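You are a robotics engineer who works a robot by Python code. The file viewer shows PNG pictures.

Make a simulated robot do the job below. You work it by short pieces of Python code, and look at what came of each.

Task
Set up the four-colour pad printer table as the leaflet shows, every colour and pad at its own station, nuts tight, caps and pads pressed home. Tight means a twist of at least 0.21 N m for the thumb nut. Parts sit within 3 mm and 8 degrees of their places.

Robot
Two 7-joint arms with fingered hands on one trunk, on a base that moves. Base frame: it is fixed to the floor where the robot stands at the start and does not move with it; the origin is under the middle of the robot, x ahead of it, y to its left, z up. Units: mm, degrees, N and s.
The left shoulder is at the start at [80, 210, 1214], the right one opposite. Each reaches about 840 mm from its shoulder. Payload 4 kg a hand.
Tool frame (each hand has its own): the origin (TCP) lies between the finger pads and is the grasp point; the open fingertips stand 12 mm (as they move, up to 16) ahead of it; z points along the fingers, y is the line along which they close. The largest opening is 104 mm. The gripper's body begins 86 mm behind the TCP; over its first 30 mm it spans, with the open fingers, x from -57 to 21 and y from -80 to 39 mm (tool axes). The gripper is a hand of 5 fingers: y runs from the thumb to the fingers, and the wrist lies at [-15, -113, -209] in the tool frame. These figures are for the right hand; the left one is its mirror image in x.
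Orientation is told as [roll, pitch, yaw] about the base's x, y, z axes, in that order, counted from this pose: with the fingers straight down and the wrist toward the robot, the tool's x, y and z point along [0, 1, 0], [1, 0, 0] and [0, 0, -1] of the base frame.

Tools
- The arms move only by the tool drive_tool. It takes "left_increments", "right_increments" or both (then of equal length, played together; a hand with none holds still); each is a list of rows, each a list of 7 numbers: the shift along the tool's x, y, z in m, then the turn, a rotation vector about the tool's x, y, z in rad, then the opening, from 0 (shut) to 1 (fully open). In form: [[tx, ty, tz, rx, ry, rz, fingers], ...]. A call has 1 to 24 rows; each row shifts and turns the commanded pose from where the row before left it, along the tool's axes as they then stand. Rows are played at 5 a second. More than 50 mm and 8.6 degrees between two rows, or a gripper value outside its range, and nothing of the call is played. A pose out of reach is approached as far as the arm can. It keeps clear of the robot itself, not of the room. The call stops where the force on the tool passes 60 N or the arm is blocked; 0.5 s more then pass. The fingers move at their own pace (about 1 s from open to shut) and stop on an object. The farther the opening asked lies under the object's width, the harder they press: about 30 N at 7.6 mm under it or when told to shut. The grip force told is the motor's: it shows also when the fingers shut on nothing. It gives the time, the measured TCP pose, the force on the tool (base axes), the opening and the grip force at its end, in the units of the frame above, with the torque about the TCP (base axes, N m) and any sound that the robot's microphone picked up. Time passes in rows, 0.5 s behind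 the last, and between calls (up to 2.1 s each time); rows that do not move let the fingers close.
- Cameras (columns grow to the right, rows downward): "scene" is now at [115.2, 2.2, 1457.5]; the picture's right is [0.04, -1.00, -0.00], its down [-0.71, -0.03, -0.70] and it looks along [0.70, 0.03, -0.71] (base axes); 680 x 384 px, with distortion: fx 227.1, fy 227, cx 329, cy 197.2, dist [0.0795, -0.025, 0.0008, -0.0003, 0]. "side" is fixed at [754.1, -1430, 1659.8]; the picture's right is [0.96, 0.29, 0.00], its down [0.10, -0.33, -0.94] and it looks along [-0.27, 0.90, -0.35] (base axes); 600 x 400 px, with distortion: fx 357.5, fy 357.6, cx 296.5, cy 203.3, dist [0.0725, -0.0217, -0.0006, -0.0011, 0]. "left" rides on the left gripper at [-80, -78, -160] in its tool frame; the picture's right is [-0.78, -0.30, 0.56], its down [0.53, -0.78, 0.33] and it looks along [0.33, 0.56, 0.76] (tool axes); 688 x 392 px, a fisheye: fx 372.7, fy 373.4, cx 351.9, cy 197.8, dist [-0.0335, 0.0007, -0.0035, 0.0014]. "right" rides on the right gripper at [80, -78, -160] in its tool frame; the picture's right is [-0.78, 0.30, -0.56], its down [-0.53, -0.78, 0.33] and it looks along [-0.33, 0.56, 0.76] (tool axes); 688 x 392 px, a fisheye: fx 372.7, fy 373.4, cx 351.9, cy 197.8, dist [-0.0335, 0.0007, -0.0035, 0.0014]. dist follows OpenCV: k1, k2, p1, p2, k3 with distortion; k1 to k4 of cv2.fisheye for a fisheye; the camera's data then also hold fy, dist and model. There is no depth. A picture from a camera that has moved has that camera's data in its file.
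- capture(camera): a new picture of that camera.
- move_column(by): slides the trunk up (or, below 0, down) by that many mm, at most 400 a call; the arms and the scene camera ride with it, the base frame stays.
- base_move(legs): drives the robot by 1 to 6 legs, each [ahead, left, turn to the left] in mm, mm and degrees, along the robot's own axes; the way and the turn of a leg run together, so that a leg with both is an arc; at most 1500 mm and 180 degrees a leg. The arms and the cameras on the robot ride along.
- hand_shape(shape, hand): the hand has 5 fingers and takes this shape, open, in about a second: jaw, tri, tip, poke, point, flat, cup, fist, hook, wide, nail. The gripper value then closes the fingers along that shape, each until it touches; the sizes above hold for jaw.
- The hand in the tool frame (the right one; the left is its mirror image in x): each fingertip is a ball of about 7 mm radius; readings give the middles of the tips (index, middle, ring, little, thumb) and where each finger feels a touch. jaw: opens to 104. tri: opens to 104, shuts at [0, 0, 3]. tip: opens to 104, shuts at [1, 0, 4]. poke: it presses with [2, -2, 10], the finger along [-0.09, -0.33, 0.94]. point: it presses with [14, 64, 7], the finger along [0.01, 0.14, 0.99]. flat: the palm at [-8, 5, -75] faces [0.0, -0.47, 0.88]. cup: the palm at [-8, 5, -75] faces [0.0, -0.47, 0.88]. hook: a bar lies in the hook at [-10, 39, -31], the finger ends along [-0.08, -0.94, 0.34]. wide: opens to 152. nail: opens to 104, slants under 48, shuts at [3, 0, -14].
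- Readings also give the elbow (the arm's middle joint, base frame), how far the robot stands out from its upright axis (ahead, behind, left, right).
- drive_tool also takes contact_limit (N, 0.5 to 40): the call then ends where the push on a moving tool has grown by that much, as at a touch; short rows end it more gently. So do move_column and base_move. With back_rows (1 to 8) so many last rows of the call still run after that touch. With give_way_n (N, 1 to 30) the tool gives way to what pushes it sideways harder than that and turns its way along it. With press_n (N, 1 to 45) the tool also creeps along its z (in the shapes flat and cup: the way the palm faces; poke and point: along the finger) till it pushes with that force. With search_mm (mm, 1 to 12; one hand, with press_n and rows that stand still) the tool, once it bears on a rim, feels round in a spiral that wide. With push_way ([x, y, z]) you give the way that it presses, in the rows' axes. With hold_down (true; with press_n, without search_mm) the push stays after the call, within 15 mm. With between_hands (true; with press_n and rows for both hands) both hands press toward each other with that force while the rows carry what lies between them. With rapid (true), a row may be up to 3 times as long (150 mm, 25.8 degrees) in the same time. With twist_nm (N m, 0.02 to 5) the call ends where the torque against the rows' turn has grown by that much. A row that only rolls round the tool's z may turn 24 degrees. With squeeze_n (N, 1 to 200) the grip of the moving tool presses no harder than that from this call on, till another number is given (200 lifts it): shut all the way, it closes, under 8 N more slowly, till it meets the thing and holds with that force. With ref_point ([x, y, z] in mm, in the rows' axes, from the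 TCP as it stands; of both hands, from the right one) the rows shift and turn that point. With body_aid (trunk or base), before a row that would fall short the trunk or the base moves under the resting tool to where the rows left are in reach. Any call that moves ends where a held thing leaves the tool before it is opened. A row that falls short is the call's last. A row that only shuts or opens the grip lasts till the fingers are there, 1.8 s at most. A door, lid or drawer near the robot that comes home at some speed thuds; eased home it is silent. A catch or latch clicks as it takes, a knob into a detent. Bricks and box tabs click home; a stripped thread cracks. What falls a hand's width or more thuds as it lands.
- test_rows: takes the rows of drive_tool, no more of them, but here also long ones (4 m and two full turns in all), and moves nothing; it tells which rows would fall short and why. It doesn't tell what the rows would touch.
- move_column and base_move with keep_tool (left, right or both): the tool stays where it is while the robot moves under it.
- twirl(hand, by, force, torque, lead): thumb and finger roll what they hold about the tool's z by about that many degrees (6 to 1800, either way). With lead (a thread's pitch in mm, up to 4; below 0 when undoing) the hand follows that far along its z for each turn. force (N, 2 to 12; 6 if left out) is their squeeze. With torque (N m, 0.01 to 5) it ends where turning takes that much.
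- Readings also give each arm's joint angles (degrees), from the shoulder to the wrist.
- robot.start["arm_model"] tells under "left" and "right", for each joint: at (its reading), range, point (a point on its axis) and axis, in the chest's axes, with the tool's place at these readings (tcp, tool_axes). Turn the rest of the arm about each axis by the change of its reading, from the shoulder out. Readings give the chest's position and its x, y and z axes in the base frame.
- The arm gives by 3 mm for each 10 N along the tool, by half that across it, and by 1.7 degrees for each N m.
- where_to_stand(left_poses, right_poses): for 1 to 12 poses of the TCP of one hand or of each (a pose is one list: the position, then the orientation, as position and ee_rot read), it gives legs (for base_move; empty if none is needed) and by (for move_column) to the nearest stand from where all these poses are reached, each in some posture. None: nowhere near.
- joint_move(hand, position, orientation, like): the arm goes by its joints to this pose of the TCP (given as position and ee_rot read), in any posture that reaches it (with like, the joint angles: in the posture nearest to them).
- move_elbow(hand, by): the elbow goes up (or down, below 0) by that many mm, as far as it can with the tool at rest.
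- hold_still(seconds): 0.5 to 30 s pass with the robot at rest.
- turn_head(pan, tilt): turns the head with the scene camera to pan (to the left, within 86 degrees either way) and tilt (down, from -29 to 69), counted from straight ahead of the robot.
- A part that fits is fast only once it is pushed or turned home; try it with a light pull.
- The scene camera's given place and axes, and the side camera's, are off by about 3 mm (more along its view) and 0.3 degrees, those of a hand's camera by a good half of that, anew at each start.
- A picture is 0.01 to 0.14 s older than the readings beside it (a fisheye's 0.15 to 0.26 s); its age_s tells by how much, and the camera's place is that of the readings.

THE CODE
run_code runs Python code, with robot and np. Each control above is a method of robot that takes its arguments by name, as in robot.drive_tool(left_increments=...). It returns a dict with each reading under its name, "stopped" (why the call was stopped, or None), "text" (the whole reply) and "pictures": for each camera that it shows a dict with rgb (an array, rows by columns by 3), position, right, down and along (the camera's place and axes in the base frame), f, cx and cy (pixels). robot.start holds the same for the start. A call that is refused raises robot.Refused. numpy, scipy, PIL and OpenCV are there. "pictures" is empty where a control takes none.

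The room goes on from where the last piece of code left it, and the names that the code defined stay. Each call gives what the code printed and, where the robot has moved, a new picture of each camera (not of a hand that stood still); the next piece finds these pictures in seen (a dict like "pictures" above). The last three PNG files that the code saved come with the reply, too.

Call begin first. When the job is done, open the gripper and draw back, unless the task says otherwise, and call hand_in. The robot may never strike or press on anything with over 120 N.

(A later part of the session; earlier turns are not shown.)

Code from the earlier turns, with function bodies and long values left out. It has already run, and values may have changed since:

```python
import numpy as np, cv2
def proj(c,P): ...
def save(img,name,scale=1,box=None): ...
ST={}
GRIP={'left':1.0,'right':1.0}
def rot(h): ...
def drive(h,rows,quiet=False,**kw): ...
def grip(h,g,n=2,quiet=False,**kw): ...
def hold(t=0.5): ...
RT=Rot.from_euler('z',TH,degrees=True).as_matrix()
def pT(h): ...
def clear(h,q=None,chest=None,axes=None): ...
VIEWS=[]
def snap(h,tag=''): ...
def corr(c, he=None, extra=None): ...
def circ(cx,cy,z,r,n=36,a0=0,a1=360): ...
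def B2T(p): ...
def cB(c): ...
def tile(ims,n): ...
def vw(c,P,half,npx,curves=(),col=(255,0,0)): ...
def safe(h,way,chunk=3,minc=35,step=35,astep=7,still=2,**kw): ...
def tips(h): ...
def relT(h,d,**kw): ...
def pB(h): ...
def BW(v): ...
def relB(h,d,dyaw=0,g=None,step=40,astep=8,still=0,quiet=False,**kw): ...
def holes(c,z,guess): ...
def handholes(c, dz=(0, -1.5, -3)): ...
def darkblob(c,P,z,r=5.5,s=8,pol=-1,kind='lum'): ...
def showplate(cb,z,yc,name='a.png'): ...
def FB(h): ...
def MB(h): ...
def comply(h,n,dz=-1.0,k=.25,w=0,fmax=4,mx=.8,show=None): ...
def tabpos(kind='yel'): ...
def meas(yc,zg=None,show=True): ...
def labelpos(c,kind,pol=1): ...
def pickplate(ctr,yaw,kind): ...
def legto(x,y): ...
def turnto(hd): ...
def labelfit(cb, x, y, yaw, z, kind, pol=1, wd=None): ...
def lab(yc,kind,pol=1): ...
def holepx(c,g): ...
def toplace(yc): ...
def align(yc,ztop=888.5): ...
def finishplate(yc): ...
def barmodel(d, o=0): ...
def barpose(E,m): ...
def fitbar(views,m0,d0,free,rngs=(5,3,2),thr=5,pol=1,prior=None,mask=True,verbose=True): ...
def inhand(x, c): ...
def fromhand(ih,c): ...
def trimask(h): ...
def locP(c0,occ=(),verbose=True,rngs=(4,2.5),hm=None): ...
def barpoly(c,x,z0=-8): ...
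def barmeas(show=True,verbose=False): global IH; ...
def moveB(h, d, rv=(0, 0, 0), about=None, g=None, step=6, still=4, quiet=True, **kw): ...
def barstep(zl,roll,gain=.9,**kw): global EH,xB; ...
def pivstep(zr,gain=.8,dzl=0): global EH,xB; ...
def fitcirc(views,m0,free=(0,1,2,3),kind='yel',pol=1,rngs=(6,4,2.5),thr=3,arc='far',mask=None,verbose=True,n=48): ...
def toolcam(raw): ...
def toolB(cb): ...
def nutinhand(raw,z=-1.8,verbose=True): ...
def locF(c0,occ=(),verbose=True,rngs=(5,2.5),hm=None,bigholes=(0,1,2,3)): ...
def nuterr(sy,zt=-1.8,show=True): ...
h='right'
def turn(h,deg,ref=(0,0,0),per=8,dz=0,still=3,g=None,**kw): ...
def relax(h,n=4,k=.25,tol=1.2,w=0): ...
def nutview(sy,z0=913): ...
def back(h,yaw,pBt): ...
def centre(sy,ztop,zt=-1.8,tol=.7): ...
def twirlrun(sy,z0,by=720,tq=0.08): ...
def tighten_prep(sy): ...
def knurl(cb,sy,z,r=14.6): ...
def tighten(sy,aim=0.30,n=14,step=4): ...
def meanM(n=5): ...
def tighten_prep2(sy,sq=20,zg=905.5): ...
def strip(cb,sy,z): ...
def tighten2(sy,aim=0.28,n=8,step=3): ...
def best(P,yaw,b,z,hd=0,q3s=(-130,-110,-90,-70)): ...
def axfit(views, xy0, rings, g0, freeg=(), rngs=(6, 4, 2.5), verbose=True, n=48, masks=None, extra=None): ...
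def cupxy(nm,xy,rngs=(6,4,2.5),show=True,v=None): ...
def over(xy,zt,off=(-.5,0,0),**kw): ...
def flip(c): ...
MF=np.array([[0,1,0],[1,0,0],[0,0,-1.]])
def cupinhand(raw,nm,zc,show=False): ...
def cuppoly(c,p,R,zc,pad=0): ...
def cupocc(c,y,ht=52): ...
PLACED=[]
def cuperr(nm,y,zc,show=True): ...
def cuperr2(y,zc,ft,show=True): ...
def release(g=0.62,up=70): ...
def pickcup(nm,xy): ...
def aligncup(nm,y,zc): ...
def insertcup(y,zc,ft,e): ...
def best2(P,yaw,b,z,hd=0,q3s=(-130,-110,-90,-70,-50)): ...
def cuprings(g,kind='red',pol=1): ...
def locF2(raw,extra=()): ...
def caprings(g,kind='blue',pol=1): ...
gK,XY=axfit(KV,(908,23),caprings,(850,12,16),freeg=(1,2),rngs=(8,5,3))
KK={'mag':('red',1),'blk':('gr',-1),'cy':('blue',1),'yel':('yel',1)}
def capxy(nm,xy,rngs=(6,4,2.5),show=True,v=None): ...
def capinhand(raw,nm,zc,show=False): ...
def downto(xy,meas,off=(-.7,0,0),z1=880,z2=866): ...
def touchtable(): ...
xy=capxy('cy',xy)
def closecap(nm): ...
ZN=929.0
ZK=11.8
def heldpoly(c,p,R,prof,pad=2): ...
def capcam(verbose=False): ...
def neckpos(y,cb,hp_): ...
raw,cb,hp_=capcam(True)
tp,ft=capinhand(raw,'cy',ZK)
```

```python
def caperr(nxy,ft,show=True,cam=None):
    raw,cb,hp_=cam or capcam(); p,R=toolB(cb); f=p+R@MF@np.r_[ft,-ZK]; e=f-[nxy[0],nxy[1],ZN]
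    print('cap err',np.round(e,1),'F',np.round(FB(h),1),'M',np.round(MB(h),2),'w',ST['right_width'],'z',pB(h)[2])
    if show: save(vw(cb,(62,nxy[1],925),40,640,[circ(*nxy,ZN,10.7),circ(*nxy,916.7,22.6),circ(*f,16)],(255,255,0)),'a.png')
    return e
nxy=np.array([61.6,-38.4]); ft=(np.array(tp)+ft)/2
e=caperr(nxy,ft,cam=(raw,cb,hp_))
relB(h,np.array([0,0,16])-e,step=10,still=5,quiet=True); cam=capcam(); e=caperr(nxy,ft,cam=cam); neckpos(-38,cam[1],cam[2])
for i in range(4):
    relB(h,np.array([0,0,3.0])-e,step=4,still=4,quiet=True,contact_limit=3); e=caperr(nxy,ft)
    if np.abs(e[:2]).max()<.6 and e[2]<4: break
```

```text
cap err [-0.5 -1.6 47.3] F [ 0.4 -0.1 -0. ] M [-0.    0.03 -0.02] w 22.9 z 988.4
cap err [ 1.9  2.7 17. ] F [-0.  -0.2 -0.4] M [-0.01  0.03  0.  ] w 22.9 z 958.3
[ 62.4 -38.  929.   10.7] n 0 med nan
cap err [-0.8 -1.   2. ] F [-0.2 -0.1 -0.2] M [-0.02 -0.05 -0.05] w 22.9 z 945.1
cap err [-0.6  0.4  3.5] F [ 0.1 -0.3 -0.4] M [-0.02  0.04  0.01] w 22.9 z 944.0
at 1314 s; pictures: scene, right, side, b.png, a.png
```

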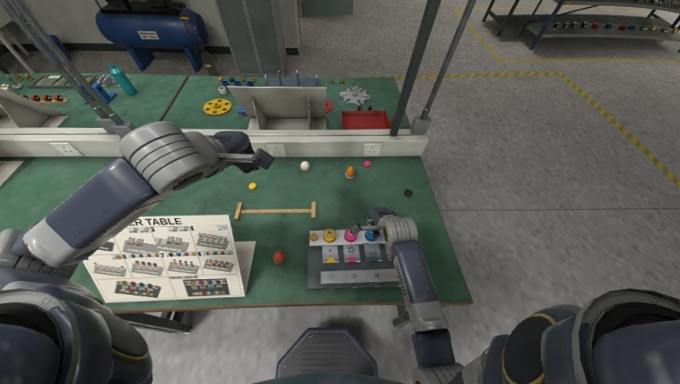

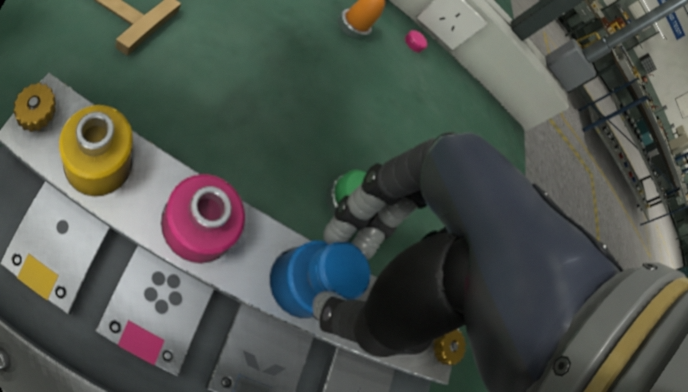

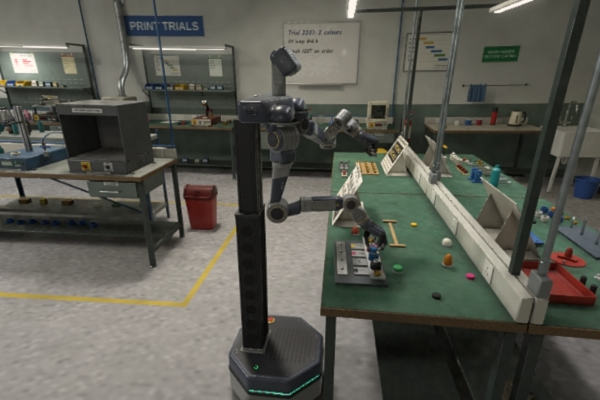

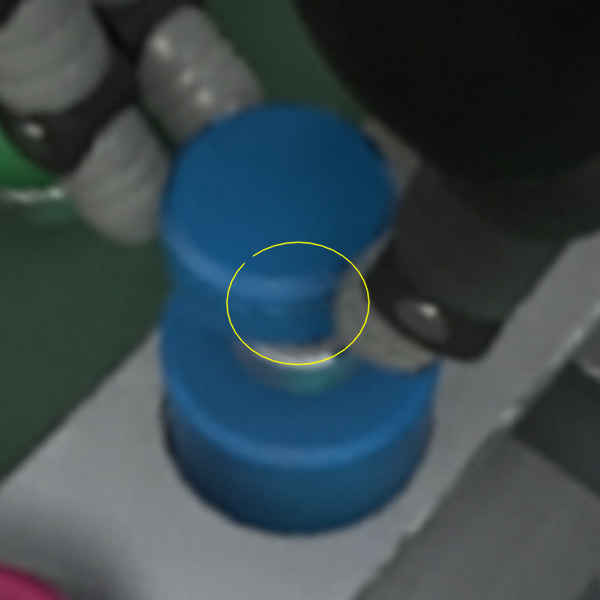

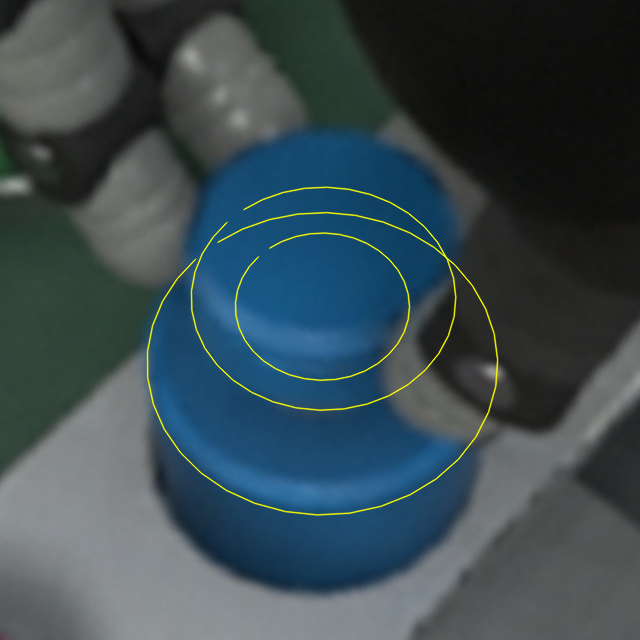

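```python
relB(h,(.5,-.3,-1.2),still=4,quiet=True); e=caperr(nxy,ft)
for i in range(12):
    F=FB(h)
    if F[2]>2.5: break
    d=np.clip(.25*F[:2]*(np.abs(F[:2])>.4),-.8,.8)
    if e[2]>-1.5: d=d-np.clip(e[:2]*.6,-.7,.7)
    relB(h,(d[0],d[1],-1.0),still=4,quiet=True); e=caperr(nxy,ft)
```

```text
cap err [-0.  -0.3  2.8] F [-0.1  0.3 -0. ] M [0.02 0.02 0.  ] w 22.9 z 944.6
cap err [0.9 0.5 2.1] F [ 0.1  0.4 -0.3] M [ 0.   -0.03  0.03] w 23.2 z 943.6
cap err [-0.4 -0.1  1. ] F [-0.  -0.4 -0.3] M [-0.01 -0.04 -0.02] w 23.3 z 942.1
cap err [-0.3  0.5 -0.4] F [ 0.3 -0.1 -0. ] M [-0.   -0.01  0.  ] w 23.3 z 940.5
cap err [-0.2  0.2 -0.4] F [-0.1  0.4  1.1] M [0.01 0.03 0.02] w 22.8 z 940.1
cap err [-0.2  0.3 -0.8] F [-0.3  1.   3. ] M [ 0.02 -0.02  0.03] w 22.8 z 940.0
at 1322 s; pictures: scene, right, side, a.png
```

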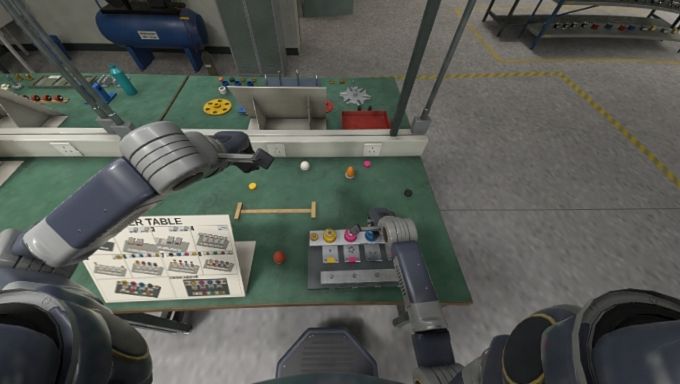

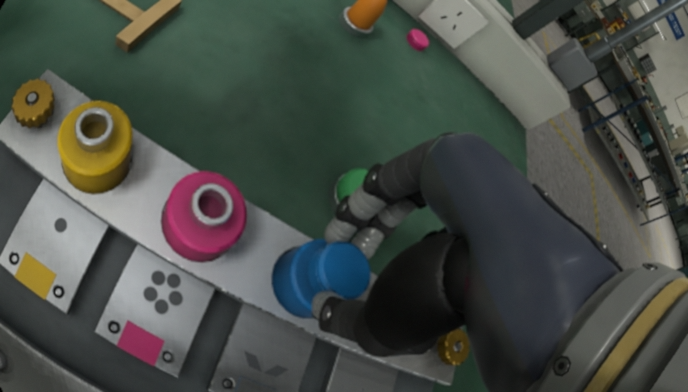

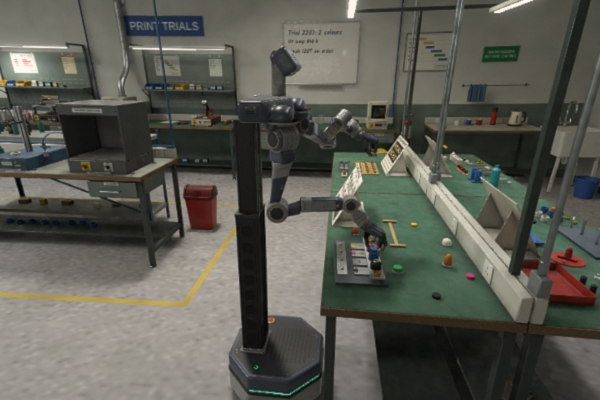

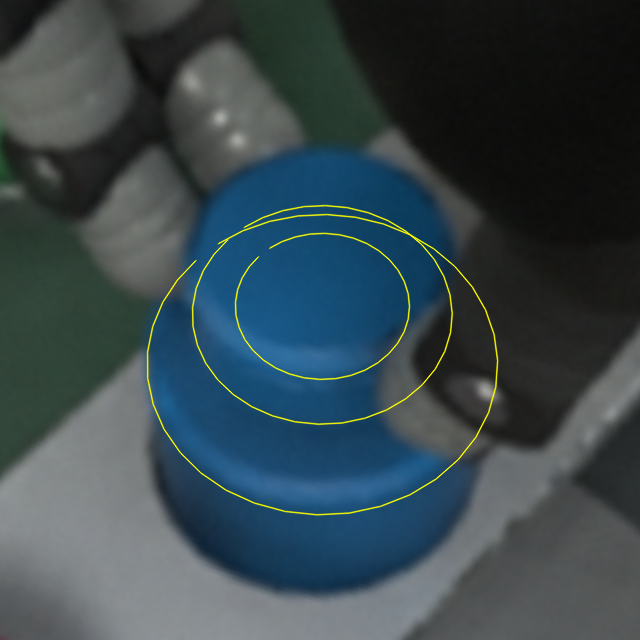

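```python
for d in ((-.3,1.0,0.1),(0,.6,-.3),(-.8,0,-.3),(0,-1.0,-.2)):
    relB(h,d,still=4,quiet=True); e=caperr(nxy,ft)
    if FB(h)[2]<1 and e[2]<-1.2: break
```

```text
cap err [-0.4  0.8 -1.1] F [ 0.4 -0.1  3.3] M [-0.01 -0.04 -0.01] w 22.9 z 940.7
cap err [-0.1  1.  -1.5] F [ 0.1 -0.2  4.4] M [-0.07 -0.04  0.01] w 22.8 z 940.4
cap err [-0.6  1.1 -1.4] F [ 1.6 -0.4  4.5] M [-0.02 -0.1   0.01] w 23.1 z 940.4
cap err [-0.8  0.5 -1.4] F [1.5 0.7 4.7] M [-0.03 -0.05 -0.03] w 22.7 z 940.4
at 1326 s; pictures: scene, side, a.png
```

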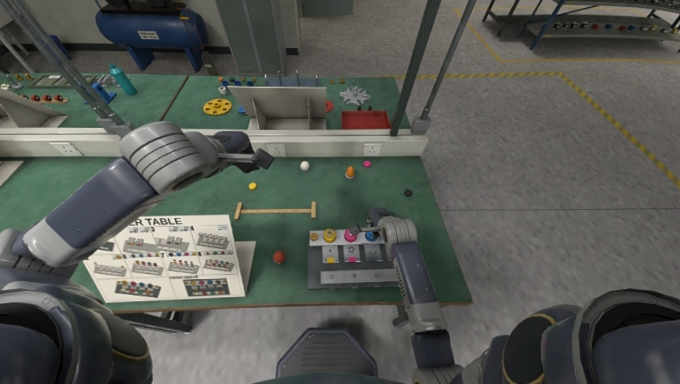

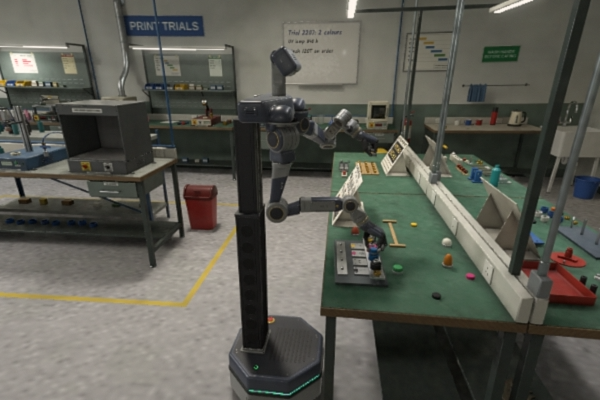

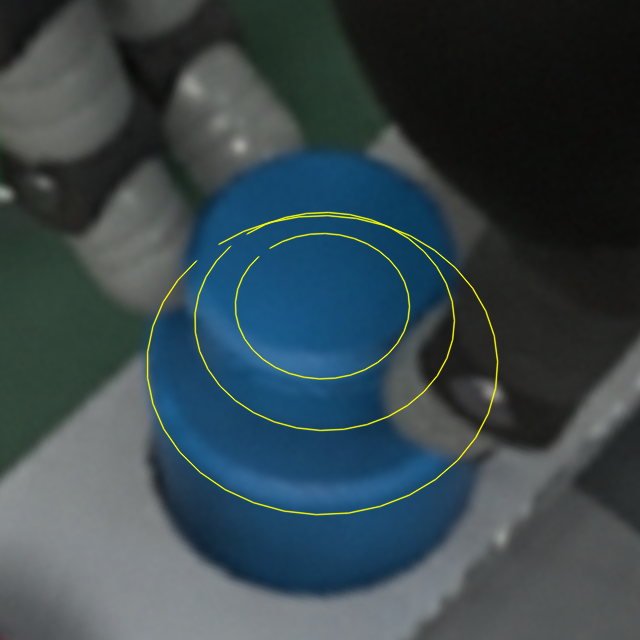

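```python
relB(h,(.6,-.2,.6),still=3,quiet=True)
grip(h,0,n=5,squeeze_n=17); e=caperr(nxy,ft)
r=drive(h,[[0,0,0,0,0,0,0.]]*6,press_n=12,search_mm=2)
e=caperr(nxy,ft); capinhand(VIEWS[-1],'cy',ZK,True)
```

```text
right T [ 660.5 -123.   939.2] rpy [-0.1, -0.2] 0.0 F [0.9 1.5 4.3] M [ 0.   -0.04  0.02] w 21.6 g 17.5 q [ 37  -2 -43  93  -5 -54   7] elb [ 245. -168. 1122.] {'easel': 311, 'at': 36, 'table': 140, 'wall': 430} | None
   > right_mean force: [1.12, 0.3, 4.46]
   > right_touch: [[8.1, 13.2, 3.1], [-7.4, 13.2, 4.0], -, -, [0.1, -15.6, 2.9]]
cap err [-1.   0.5 -1.5] F [1.2 0.1 4.5] M [ 0.   -0.04  0.02] w 21.6 z 939.2
right T [ 662.1 -123.6  929.7] rpy [0.5, -1.6] -0.5 F [-0.4 -0.3  3.2] M [0.   0.   0.03] w 20.5 g 16.8 q [ 37  -3 -42  91  -6 -51   6] elb [ 243. -163. 1122.] {'easel': 311, 'at': 36, 'table': 128, 'wall': 428} | stopped in row 6 (right hand): it sank and bears again, or is held from two sides; the commanded pose is now the measured one
   > right_mean force: [0.59, 0.28, 6.54]
   > right_touch: [[6.6, 12.6, 4.6], [-8.9, 15.0, 3.3], -, -, [-0.6, -15.6, 3.2]]
   > the right tool went since the first touch: [1.9, 0.1, -9.2]
   > heard: snap
   > stopped in row 6 (right hand): it sank and bears again, or is held from two sides; the commanded pose is now the measured one
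cap err [  1.1   0.3 -11.1] F [0.6 0.2 6.5] M [0.   0.   0.03] w 20.5 z 929.7
top [ 0.74 -2.77] foot [-0.61 -4.69]
at 1333 s; pictures: scene, right, side, a.png, b.png
```

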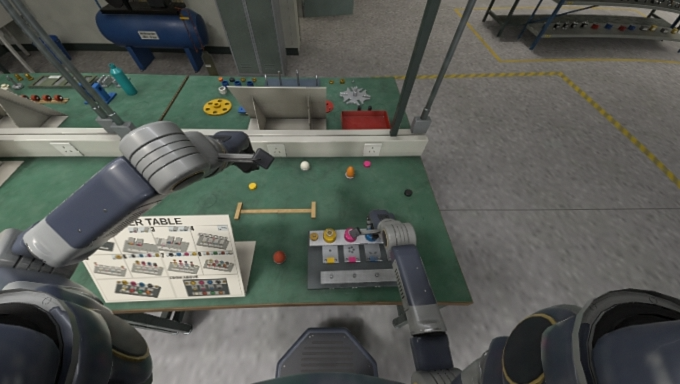

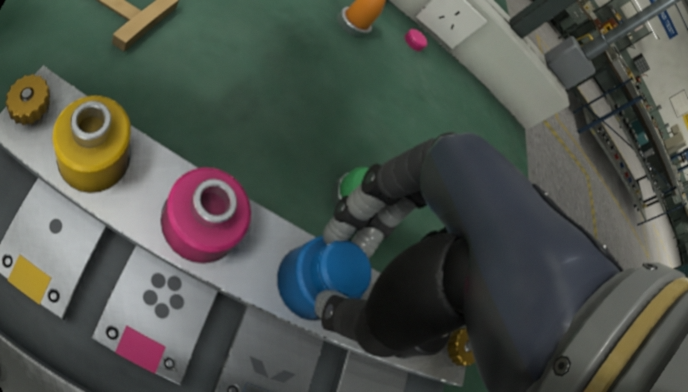

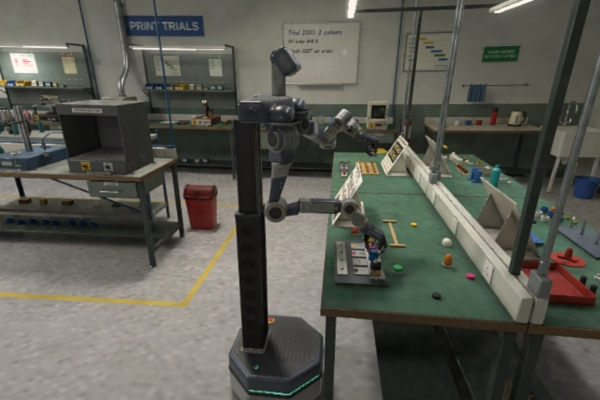

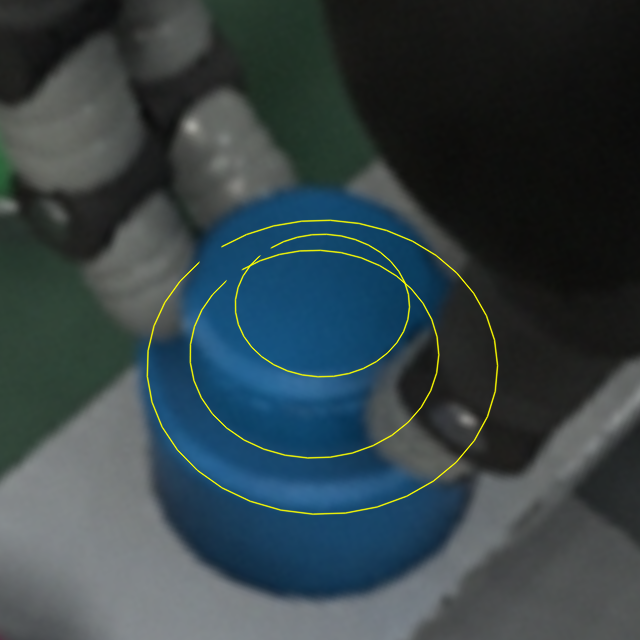

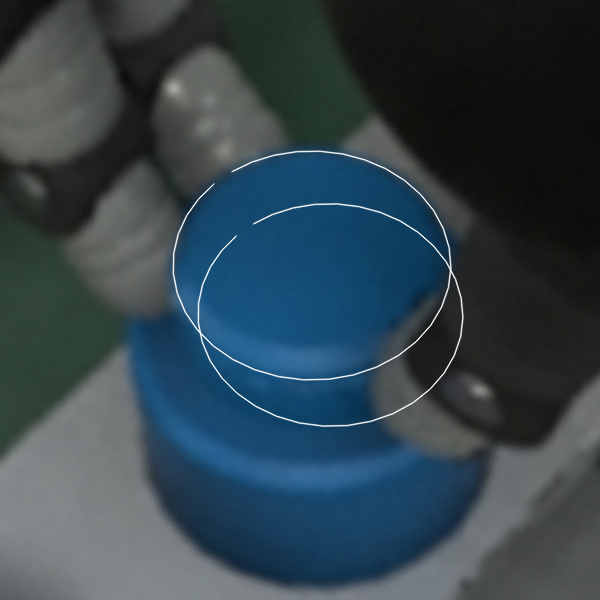

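```python
def capmeas(y,nm,views,z0=930.5):
    rg=lambda g:[(g[0],g[1],'lum',0,'far',1.5)] if False else [(g[0],g[1],*KK[nm],'far',2)]
    m=fitcirc(views,(62,y,z0,16),free=(0,1,2),kind=KK[nm][0],pol=KK[nm][1],arc='far',rngs=(4,2.5),thr=2)
    return m
grip(h,0.5,n=4,quiet=True,squeeze_n=10); print(FB(h))
relB(h,(0,0,25),step=8,quiet=True)
safe(h,[(B2T((40,-60,975)),0)],still=5); c1=locF2(snap(h))
safe(h,[(B2T((0,-90,975)),0)],still=5); c2=locF2(snap(h))
save(tile([vw(v,(62,-38,920),40,560,[circ(61.8,-38.4,930.5,16),circ(61.8,-38.4,919,16)],(255,255,0)) for v in (c1,c2)]+[vw(v,(62,-38,920),40,560) for v in (c1,c2)],2),'a.png')
```

```text
[0.03 0.12 1.07]
min easel 340 | right T [ 640.8 -147.4  976.5] rpy [0.1, -0.2] 0.0 F [-0.2  0.1 -0.5] M [ 0.02 -0.    0.02] w 52.3 g 0.0 q [ 39  -6 -38 103  -2 -61  -2] elb [ 231. -149. 1126.] {'easel': 340, 'at': 36, 'table': 176, 'wall': 456} | None
   > right_mean force: [-0.43, -0.09, 0.04]
locF [-1.72  1.09 -0.84 -0.05 -0.19  0.07] [(0, 5), (4, 10), (5, 29), (8, 9), (10, 9), (11, 9), (12, 10), (14, 9), (15, 9), (16, 10), (18, 9), (19, 9), (23, 8), (24, 52), (25, 25), (27, 6)] med 0.26
min easel 377 | right T [ 600.4 -178.2  974.8] rpy [0.0, 0.3] 0.0 F [0.5 0.  0.4] M [0.01 0.01 0.  ] w 52.3 g 0.1 q [ 41 -14 -29 108   3 -60 -17] elb [ 199. -117. 1136.] {'easel': 377, 'at': 36, 'table': 174, 'wall': 494} | None
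   > right_mean force: [-0.24, -0.12, -0.06]
locF [-1.41  0.58  0.47 -0.15 -0.1   0.06] [(0, 18), (4, 30), (5, 55), (8, 10), (10, 9), (11, 9), (12, 10), (14, 9), (15, 9), (16, 10), (18, 9), (19, 9), (20, 3), (22, 3), (23, 9), (24, 64), (25, 19), (27, 7)] med 0.21
at 1339 s; pictures: scene, right, side, a.png
```

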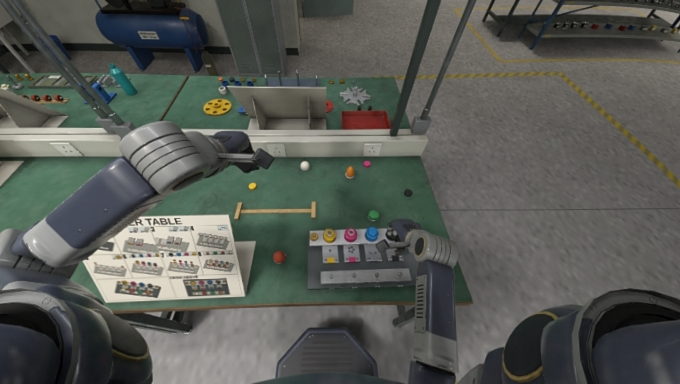

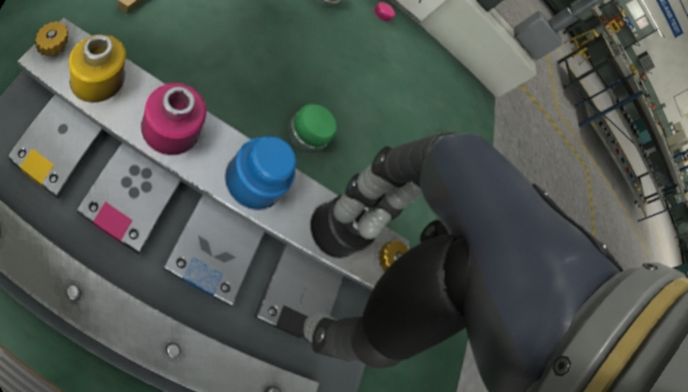

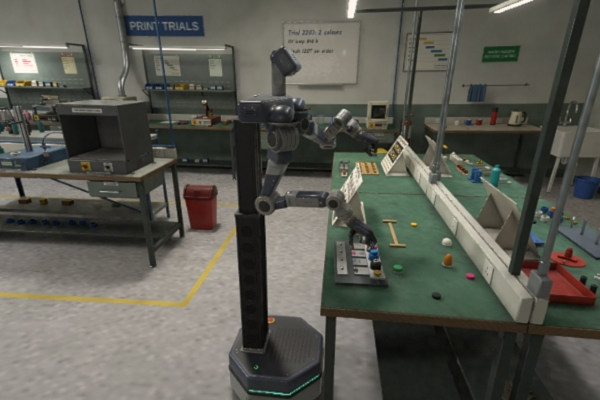

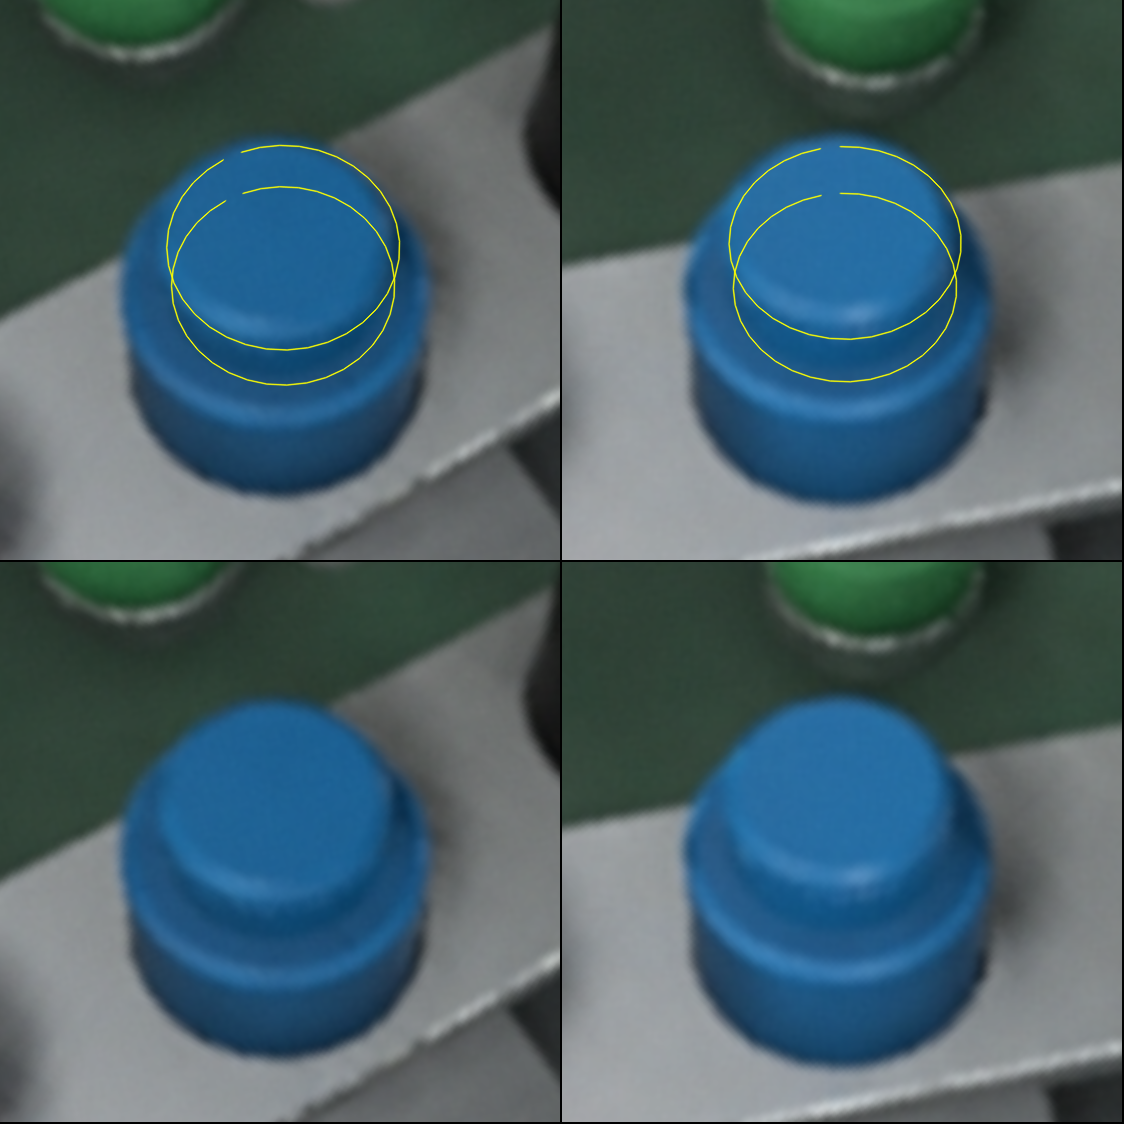

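```python
def extra():
    return [l for l in ST['text'].split('\n') if not l.startswith(('time:','left_','right_','trunk travel','robot x, y','stands out','chest ','head pan','left joints allow','right joints allow'))]
def visz(verbose=False):
    raw=snap(h); c0=cB(corr(raw)); cb=locF(raw,occ=[cupocc(c0,yy,58) for yy in PLACED]+[padocc(c0,yy) for yy in PADS],verbose=verbose,bigholes=()); p,R=toolB(cb); return p
PADS=[]
def presstop(x,y,ztop,force=20):
    safe(h,[(B2T((x,y,ztop+35)),0)],still=2); grip(h,0.03,n=4,quiet=True,squeeze_n=10)
    p=visz(); relB(h,np.array([x,y+.5,ztop+17])-p,step=8,still=4,quiet=True,contact_limit=3)
    p=visz(); relB(h,(x-p[0],y+.5-p[1],-10),step=1,contact_limit=2,quiet=True); print('touch',ST['stopped'] is not None)
    out=[]
    for f in (3,force,3):
        drive(h,[[0,0,0,0,0,0,GRIP[h]]]*12,quiet=True,press_n=f); p=visz(); print(f,'N: F',np.round(FB(h),1),'z',pB(h)[2],'vis',np.round(p,1),extra(),ST['stopped']); out.append(p[2])
    relB(h,(0,0,25),step=8,quiet=True); return out
presstop(62.3,-38,932)
```

```text
min easel 312 | right T [ 662.  -122.8  965.7] rpy [0.1, -0.1] 0.1 F [-0.1 -0.8  0.9] M [-0.01  0.01  0.04] w 52.3 g 0.0 q [ 35   0 -42  97  -5 -60   7] elb [ 250. -173. 1120.] {'easel': 312, 'at': 36, 'table': 166, 'wall': 433} | None
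   > right_mean force: [0.31, 0.17, 0.2]
touch True
3 N: F [-0.1 -0.1  2.7] z 945.7 vis [ 61.8 -37.  944.6] [] None
20 N: F [-0.9 -0.5 18.9] z 946.2 vis [ 63.  -36.8 945.2] [] None
3 N: F [ 0.4 -0.3  4.3] z 945.6 vis [ 61.4 -37.  944.7] [] None
at 1356 s; pictures: scene, right, side
```

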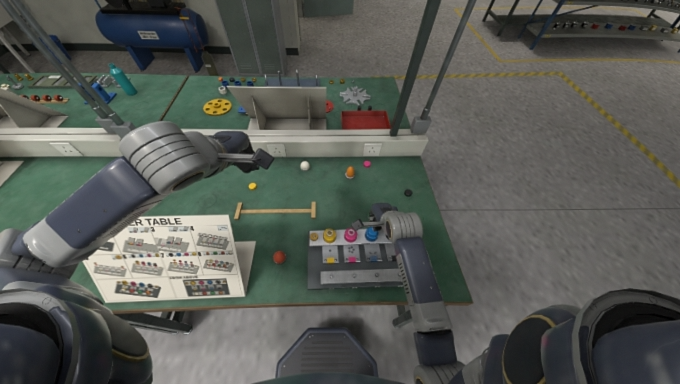

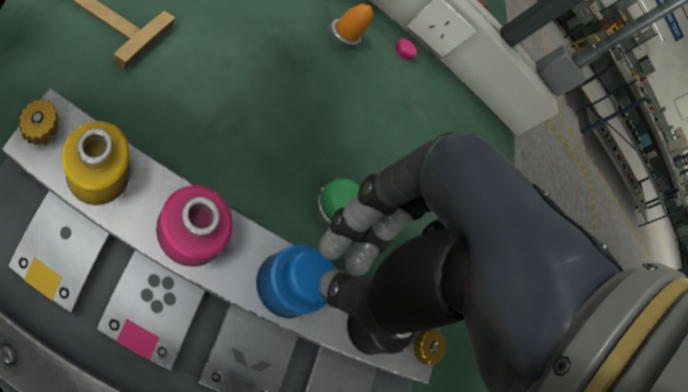

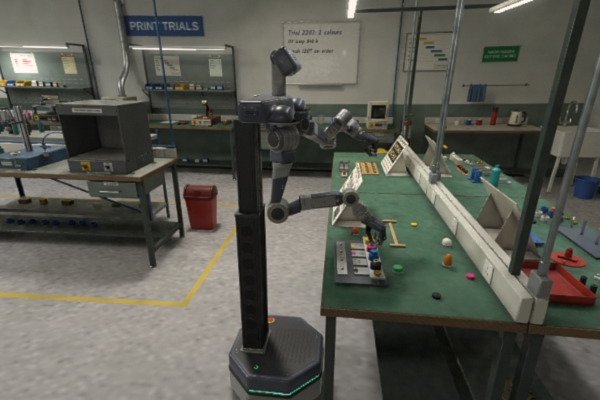

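```python
grip(h,0.5,n=2,quiet=True)
safe(h,[((760,-200,1010),0)])
legto(290,0); print(clear('left'))
safe(h,[((882,-315,960),0),((882,-315,900),0)],still=5)
xy=capxy('blk',(883,-316),rngs=(14,9,5,2.5))
```

```text
min easel 369 | right T [ 759.1 -196.9 1007.1] rpy [0.1, -0.1] 0.1 F [0.1 0.6 0.9] M [0.   0.   0.02] w 50.4 g 0.1 q [ 33  23 -37  83  12 -64   4] elb [ 354. -239. 1140.] {'easel': 392, 'at': 36, 'table': 195, 'wall': 352} | None
   > right_mean force: [0.44, 0.29, -0.04]
[285.94  -1.78  -0.7 ] None
{'easel': 143, 'at': 8, 'table': 338, 'wall': 514}
min easel 524 | right T [ 881.6 -312.3  899.9] rpy [-0.1, 0.0] 0.1 F [0.3 0.5 0.2] M [ 0.02  0.04 -0.01] w 50.4 g 0.2 q [ 33  29 -34  53  22 -42 -11] elb [ 471. -295. 1150.] {'easel': 524, 'at': 36, 'table': 99, 'wall': 203} | None
   > right_mean force: [0.23, 0.14, -0.42]
g [850.   11.3  16. ] xy [[882.3, -318.7]] n [24, 17] med 0.38
at 1364 s; pictures: scene, right, left, side, a.png
```

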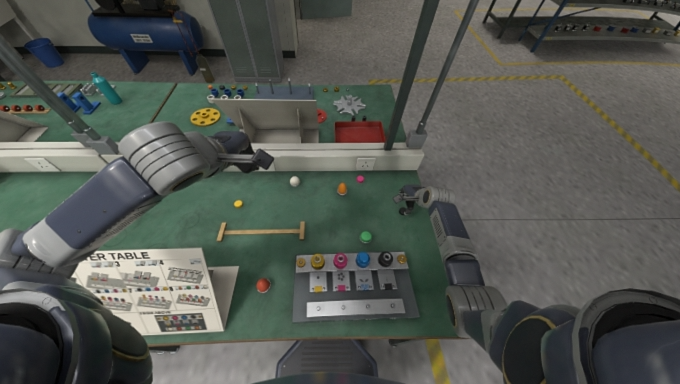

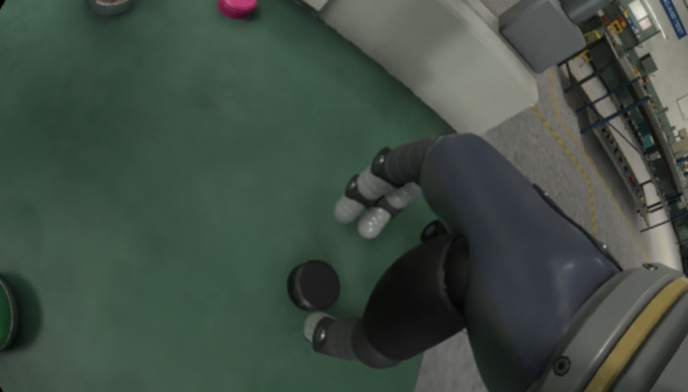

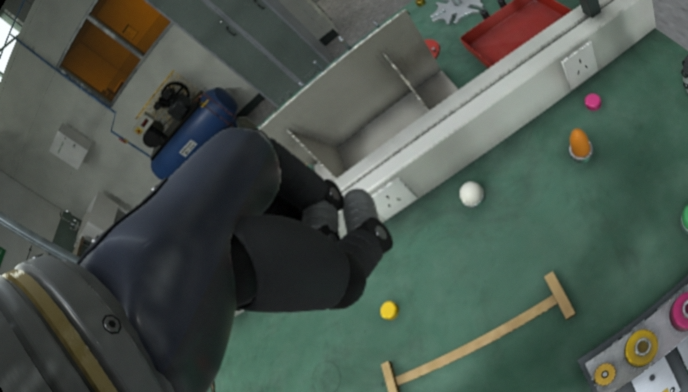

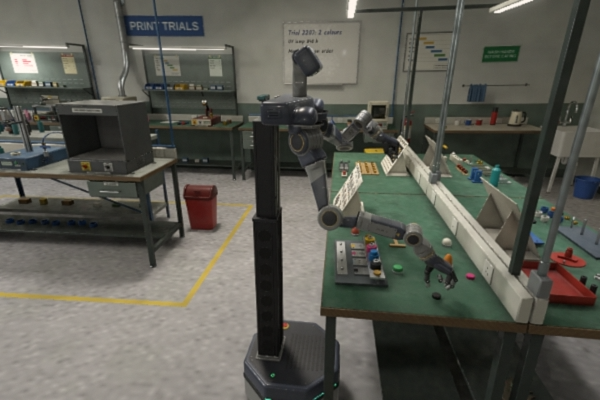

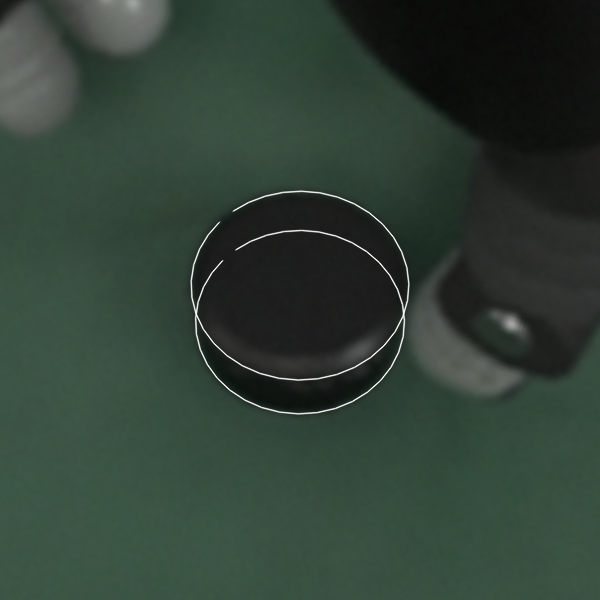

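```python
def pickcap(nm,xy,off=(-1.0,0,0)):
    over(xy,897,off,quiet=True); xy=capxy(nm,xy)
    xy=downto(xy,lambda q:capxy(nm,q),off=off); touchtable(); xy=capxy(nm,xy); d=xy-pT(h)[:2]; print('off',d); assert np.abs(d).max()<4.5
    return closecap(nm)
tp,ft=pickcap('blk',xy)
```

```text
g [850.   11.3  16. ] xy [[882.3, -317.7]] n [28, 17] med 0.22
g [850.   11.3  16. ] xy [[882.0, -317.5]] n [28, 17] med 0.32
g [850.   11.3  16. ] xy [[882.7, -318.1]] n [28, 17] med 0.24
off [ 1.34  2.29 -0.8 ]
g [850.   11.3  16. ] xy [[882.9, -318.1]] n [28, 17] med 0.29
off [-0.07  0.45  0.2 ]
touch [ 883.77 -317.08  861.8 ] stopped in row 10 (right hand): the force on the tool changed by as much as was asked; the commanded pose now lies on the row's line, as far along as the tool got
[0.   0.06 0.28]
g [850.   11.3  16. ] xy [[882.1, -319.0]] n [19, 17] med 0.18
off [-1.23 -0.17]
right T [ 883.5 -318.9  862.5] rpy [-0.1, 0.0] 0.1 F [0.6 0.6 0.9] M [-0.01 -0.04 -0.02] w 24.1 g 9.7 q [ 31  31 -33  43  27 -34 -15] elb [ 477. -298. 1155.] {'easel': 529, 'at': 36, 'table': 62, 'wall': 198} | None
   > right_mean force: [0.05, -0.04, 0.91]
   > right_touch: [[7.5, 14.4, 4.5], [-7.2, 13.8, 3.2], -, -, [0.2, -15.2, 3.1]]
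top [ 1.18 -0.05] foot [ 1.16 -0.15]
right T [ 882.3 -316.3  877.1] rpy [-0.1, 0.0] 0.1 F [-0.2  0.4 -0.6] M [-0.04 -0.03  0.03] w 24.5 g 10.1 q [ 32  30 -33  47  25 -37 -14] elb [ 475. -295. 1153.] {'easel': 529, 'at': 36, 'table': 77, 'wall': 200} | None
   > right_mean force: [-0.11, -0.09, -0.07]
   > right_touch: [[7.1, 13.7, 3.9], [-7.1, 14.3, 2.8], -, -, [-0.1, -14.9, 3.1]]
top [ 1.2  -0.18] foot [ 0.82 -0.45]
at 1378 s; pictures: scene, right, side, a.png, b.png
```

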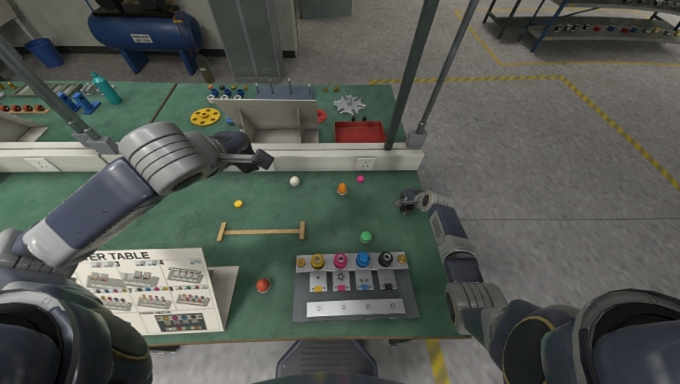

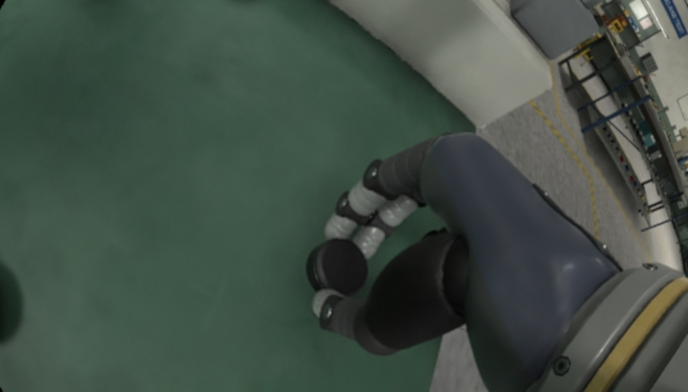

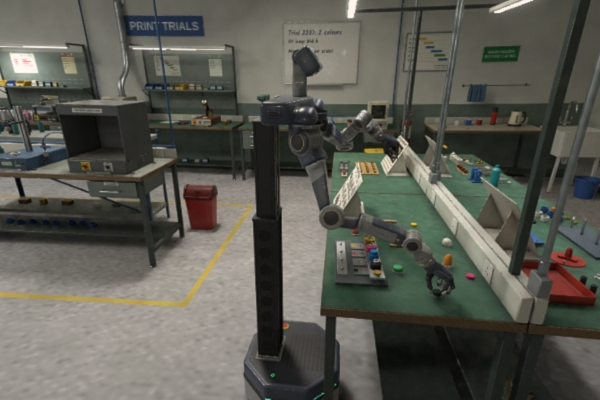

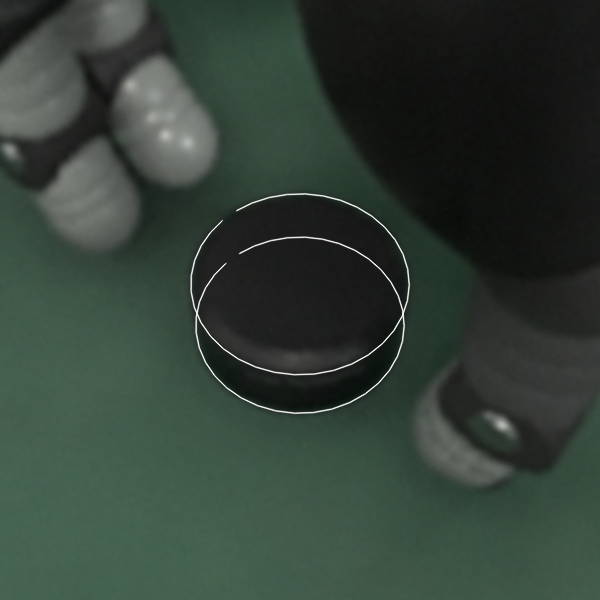

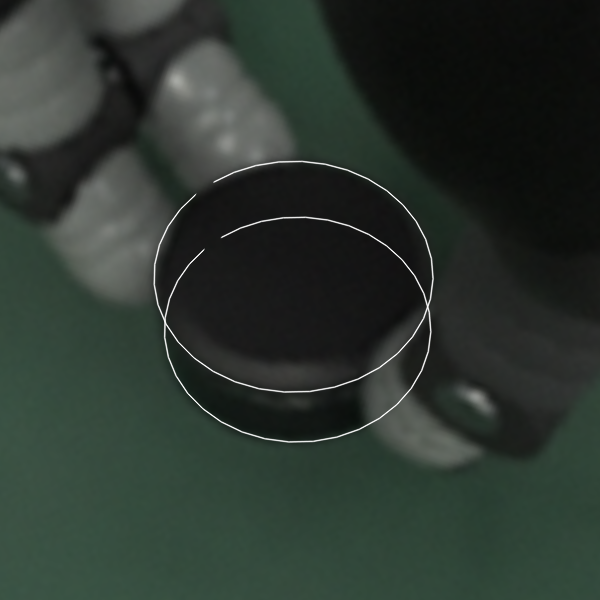

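```python
KK['blk']=('lum',-1)
tp,ft=capinhand(snap(h),'blk',ZK,True); ft0=(tp+ft)/2
safe(h,[((882,-316,1000),0),((820,-230,1010),0)])
tp,ft=capinhand(snap(h),'blk',ZK); ft0=(tp+ft)/2
legto(200,20)
def setcap(nm,y,ft0):
    safe(h,[(B2T((62,y,1010)),0),(B2T((62,y,990)),0)],still=5)
    cam=capcam(True); mn=neckpos(y,cam[1],cam[2]); tp,ft=capinhand(cam[0],nm,ZK)
    ft=(tp+ft)/2 if (np.abs(tp-ft).max()<1 and np.abs((tp+ft)/2-ft0).max()<1.5) else ft0
    nxy=mn[:2]+[.3,-.2]; e=caperr(nxy,ft,cam=cam)
    relB(h,np.array([0,0,16])-e,step=10,still=5,quiet=True); e=caperr(nxy,ft)
    for i in range(4):
        relB(h,np.array([0,0,3.0])-e,step=4,still=4,quiet=True,contact_limit=3); e=caperr(nxy,ft)
        if np.abs(e[:2]).max()<.8 and e[2]<4: break
    for i in range(12):
        F=FB(h)
        if F[2]>2.0: break
        d=np.clip(.25*F[:2]*(np.abs(F[:2])>.4),-.8,.8)
        if e[2]>-1.5: d=d-np.clip(e[:2]*.6,-.7,.7)
        relB(h,(d[0],d[1],-1.0),still=4,quiet=True); e=caperr(nxy,ft)
    return nxy,ft,e
nxy,ft,e=setcap('blk',-114,ft0)
```

```text
top [ 1.08 -0.01] foot [ 1.1  -0.21]
min easel 436 | right T [ 818.7 -232.8 1011.1] rpy [-0.1, 0.0] 0.1 F [ 0.  -0.3 -0.6] M [0.01 0.01 0.01] w 24.8 g 9.9 q [ 33  16 -34  91   8 -67   2] elb [ 415. -260. 1127.] {'easel': 436, 'at': 36, 'table': 168, 'wall': 299} | None
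   > right_mean force: [0.13, 0.31, 0.2]
   > right_touch: [[7.0, 14.3, 4.0], [-7.1, 13.2, 3.2], -, -, [-0.2, -14.8, 2.2]]
top [ 1.03 -0.14] foot [ 1.08 -0.37]
[207.5   20.99  -0.9 ] None
min easel 392 | right T [ 667.6 -200.9  990.9] rpy [0.3, 0.1] 0.1 F [ 0.9  0.1 -0.3] M [ 0.03 -0.02  0.03] w 23.9 g 10.2 q [ 38   0 -32 102   4 -65  -7] elb [ 262. -187. 1120.] {'easel': 392, 'at': 36, 'table': 191, 'wall': 433} | None
   > right_mean force: [0.21, 0.36, 0.06]
   > right_touch: [[7.3, 14.1, 3.8], [-6.5, 14.2, 3.9], -, -, [-0.8, -15.8, 2.8]]
locF [-2.21  2.02 -1.84 -0.02 -0.38  0.06] [(5, 20), (10, 7), (12, 10), (14, 9), (15, 9), (16, 10), (18, 9), (19, 9), (22, 6), (23, 9), (24, 49), (25, 27)] med 0.29
[  62.  -114.4  929.    10.7] n 41 med 0.36
top [0.73 0.21] foot [-1.45  0.06]
cap err [ 3.8  0.4 49.8] F [0.3 0.3 0.1] M [ 0.03 -0.03  0.03] w 23.9 z 990.9
cap err [-1.5 -1.1 14.2] F [ 0.2 -0.1 -0. ] M [-0.   -0.02 -0.01] w 23.5 z 957.2
cap err [0.  0.9 4.1] F [-0.1 -0.4 -0. ] M [-0.01  0.03  0.  ] w 24.2 z 946.4
cap err [ 0.1 -0.8  2.5] F [-0.1  0.2 -0.4] M [ 0.03 -0.03 -0.01] w 24.2 z 943.5
cap err [0.3 0.2 2.7] F [-0.   0.  -0.1] M [ 0.02  0.02 -0.01] w 23.8 z 943.6
cap err [ 0.3 -0.3  2. ] F [ 0.3  0.  -0.2] M [-0.01  0.    0.  ] w 24.7 z 943.1
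cap err [ 0.3 -0.8  1.6] F [ 0.1 -0.1 -0.2] M [ 0.06 -0.01  0.  ] w 23.9 z 943.7
cap err [ 0.3 -0.4 -0. ] F [ 0.   0.2 -0.1] M [ 0.    0.02 -0.02] w 23.8 z 942.0
cap err [-0.2  0.1 -0.9] F [ 1.  -0.1  1.3] M [-0.02 -0.03  0.02] w 23.9 z 940.7
cap err [-0.6 -0.3 -2.6] F [0.8 0.2 1.2] M [-0.02 -0.04 -0.02] w 24.6 z 938.6
cap err [-0.1  0.2 -3.7] F [ 0.7 -0.4  0.2] M [-0.01 -0.01 -0.03] w 23.9 z 937.6
cap err [-0.1  0.5 -4. ] F [ 0.3 -0.3 -0.2] M [-0.03  0.02  0.01] w 23.9 z 937.1
cap err [-0.1 -0.1 -5.5] F [0.2 0.1 0. ] M [-0.02  0.04  0.  ] w 23.8 z 935.8
cap err [-0.1 -0.1 -5.6] F [ 0.  -0.1 -0.1] M [ 0.01 -0.01 -0.02] w 23.8 z 935.9
cap err [ 0.  -0.  -7.2] F [0.1 0.2 0.3] M [ 0.01 -0.04 -0.01] w 23.8 z 933.9
cap err [-0.6 -0.3 -8.3] F [1.  0.5 0.5] M [-0.   -0.02 -0.04] w 23.8 z 931.6
cap err [-0.4  0.1 -9.8] F [0.7 0.1 0.7] M [-0.01 -0.03 -0.04] w 23.8 z 931.7
at 1405 s; pictures: scene, right, left, side, b.png, a.png
```

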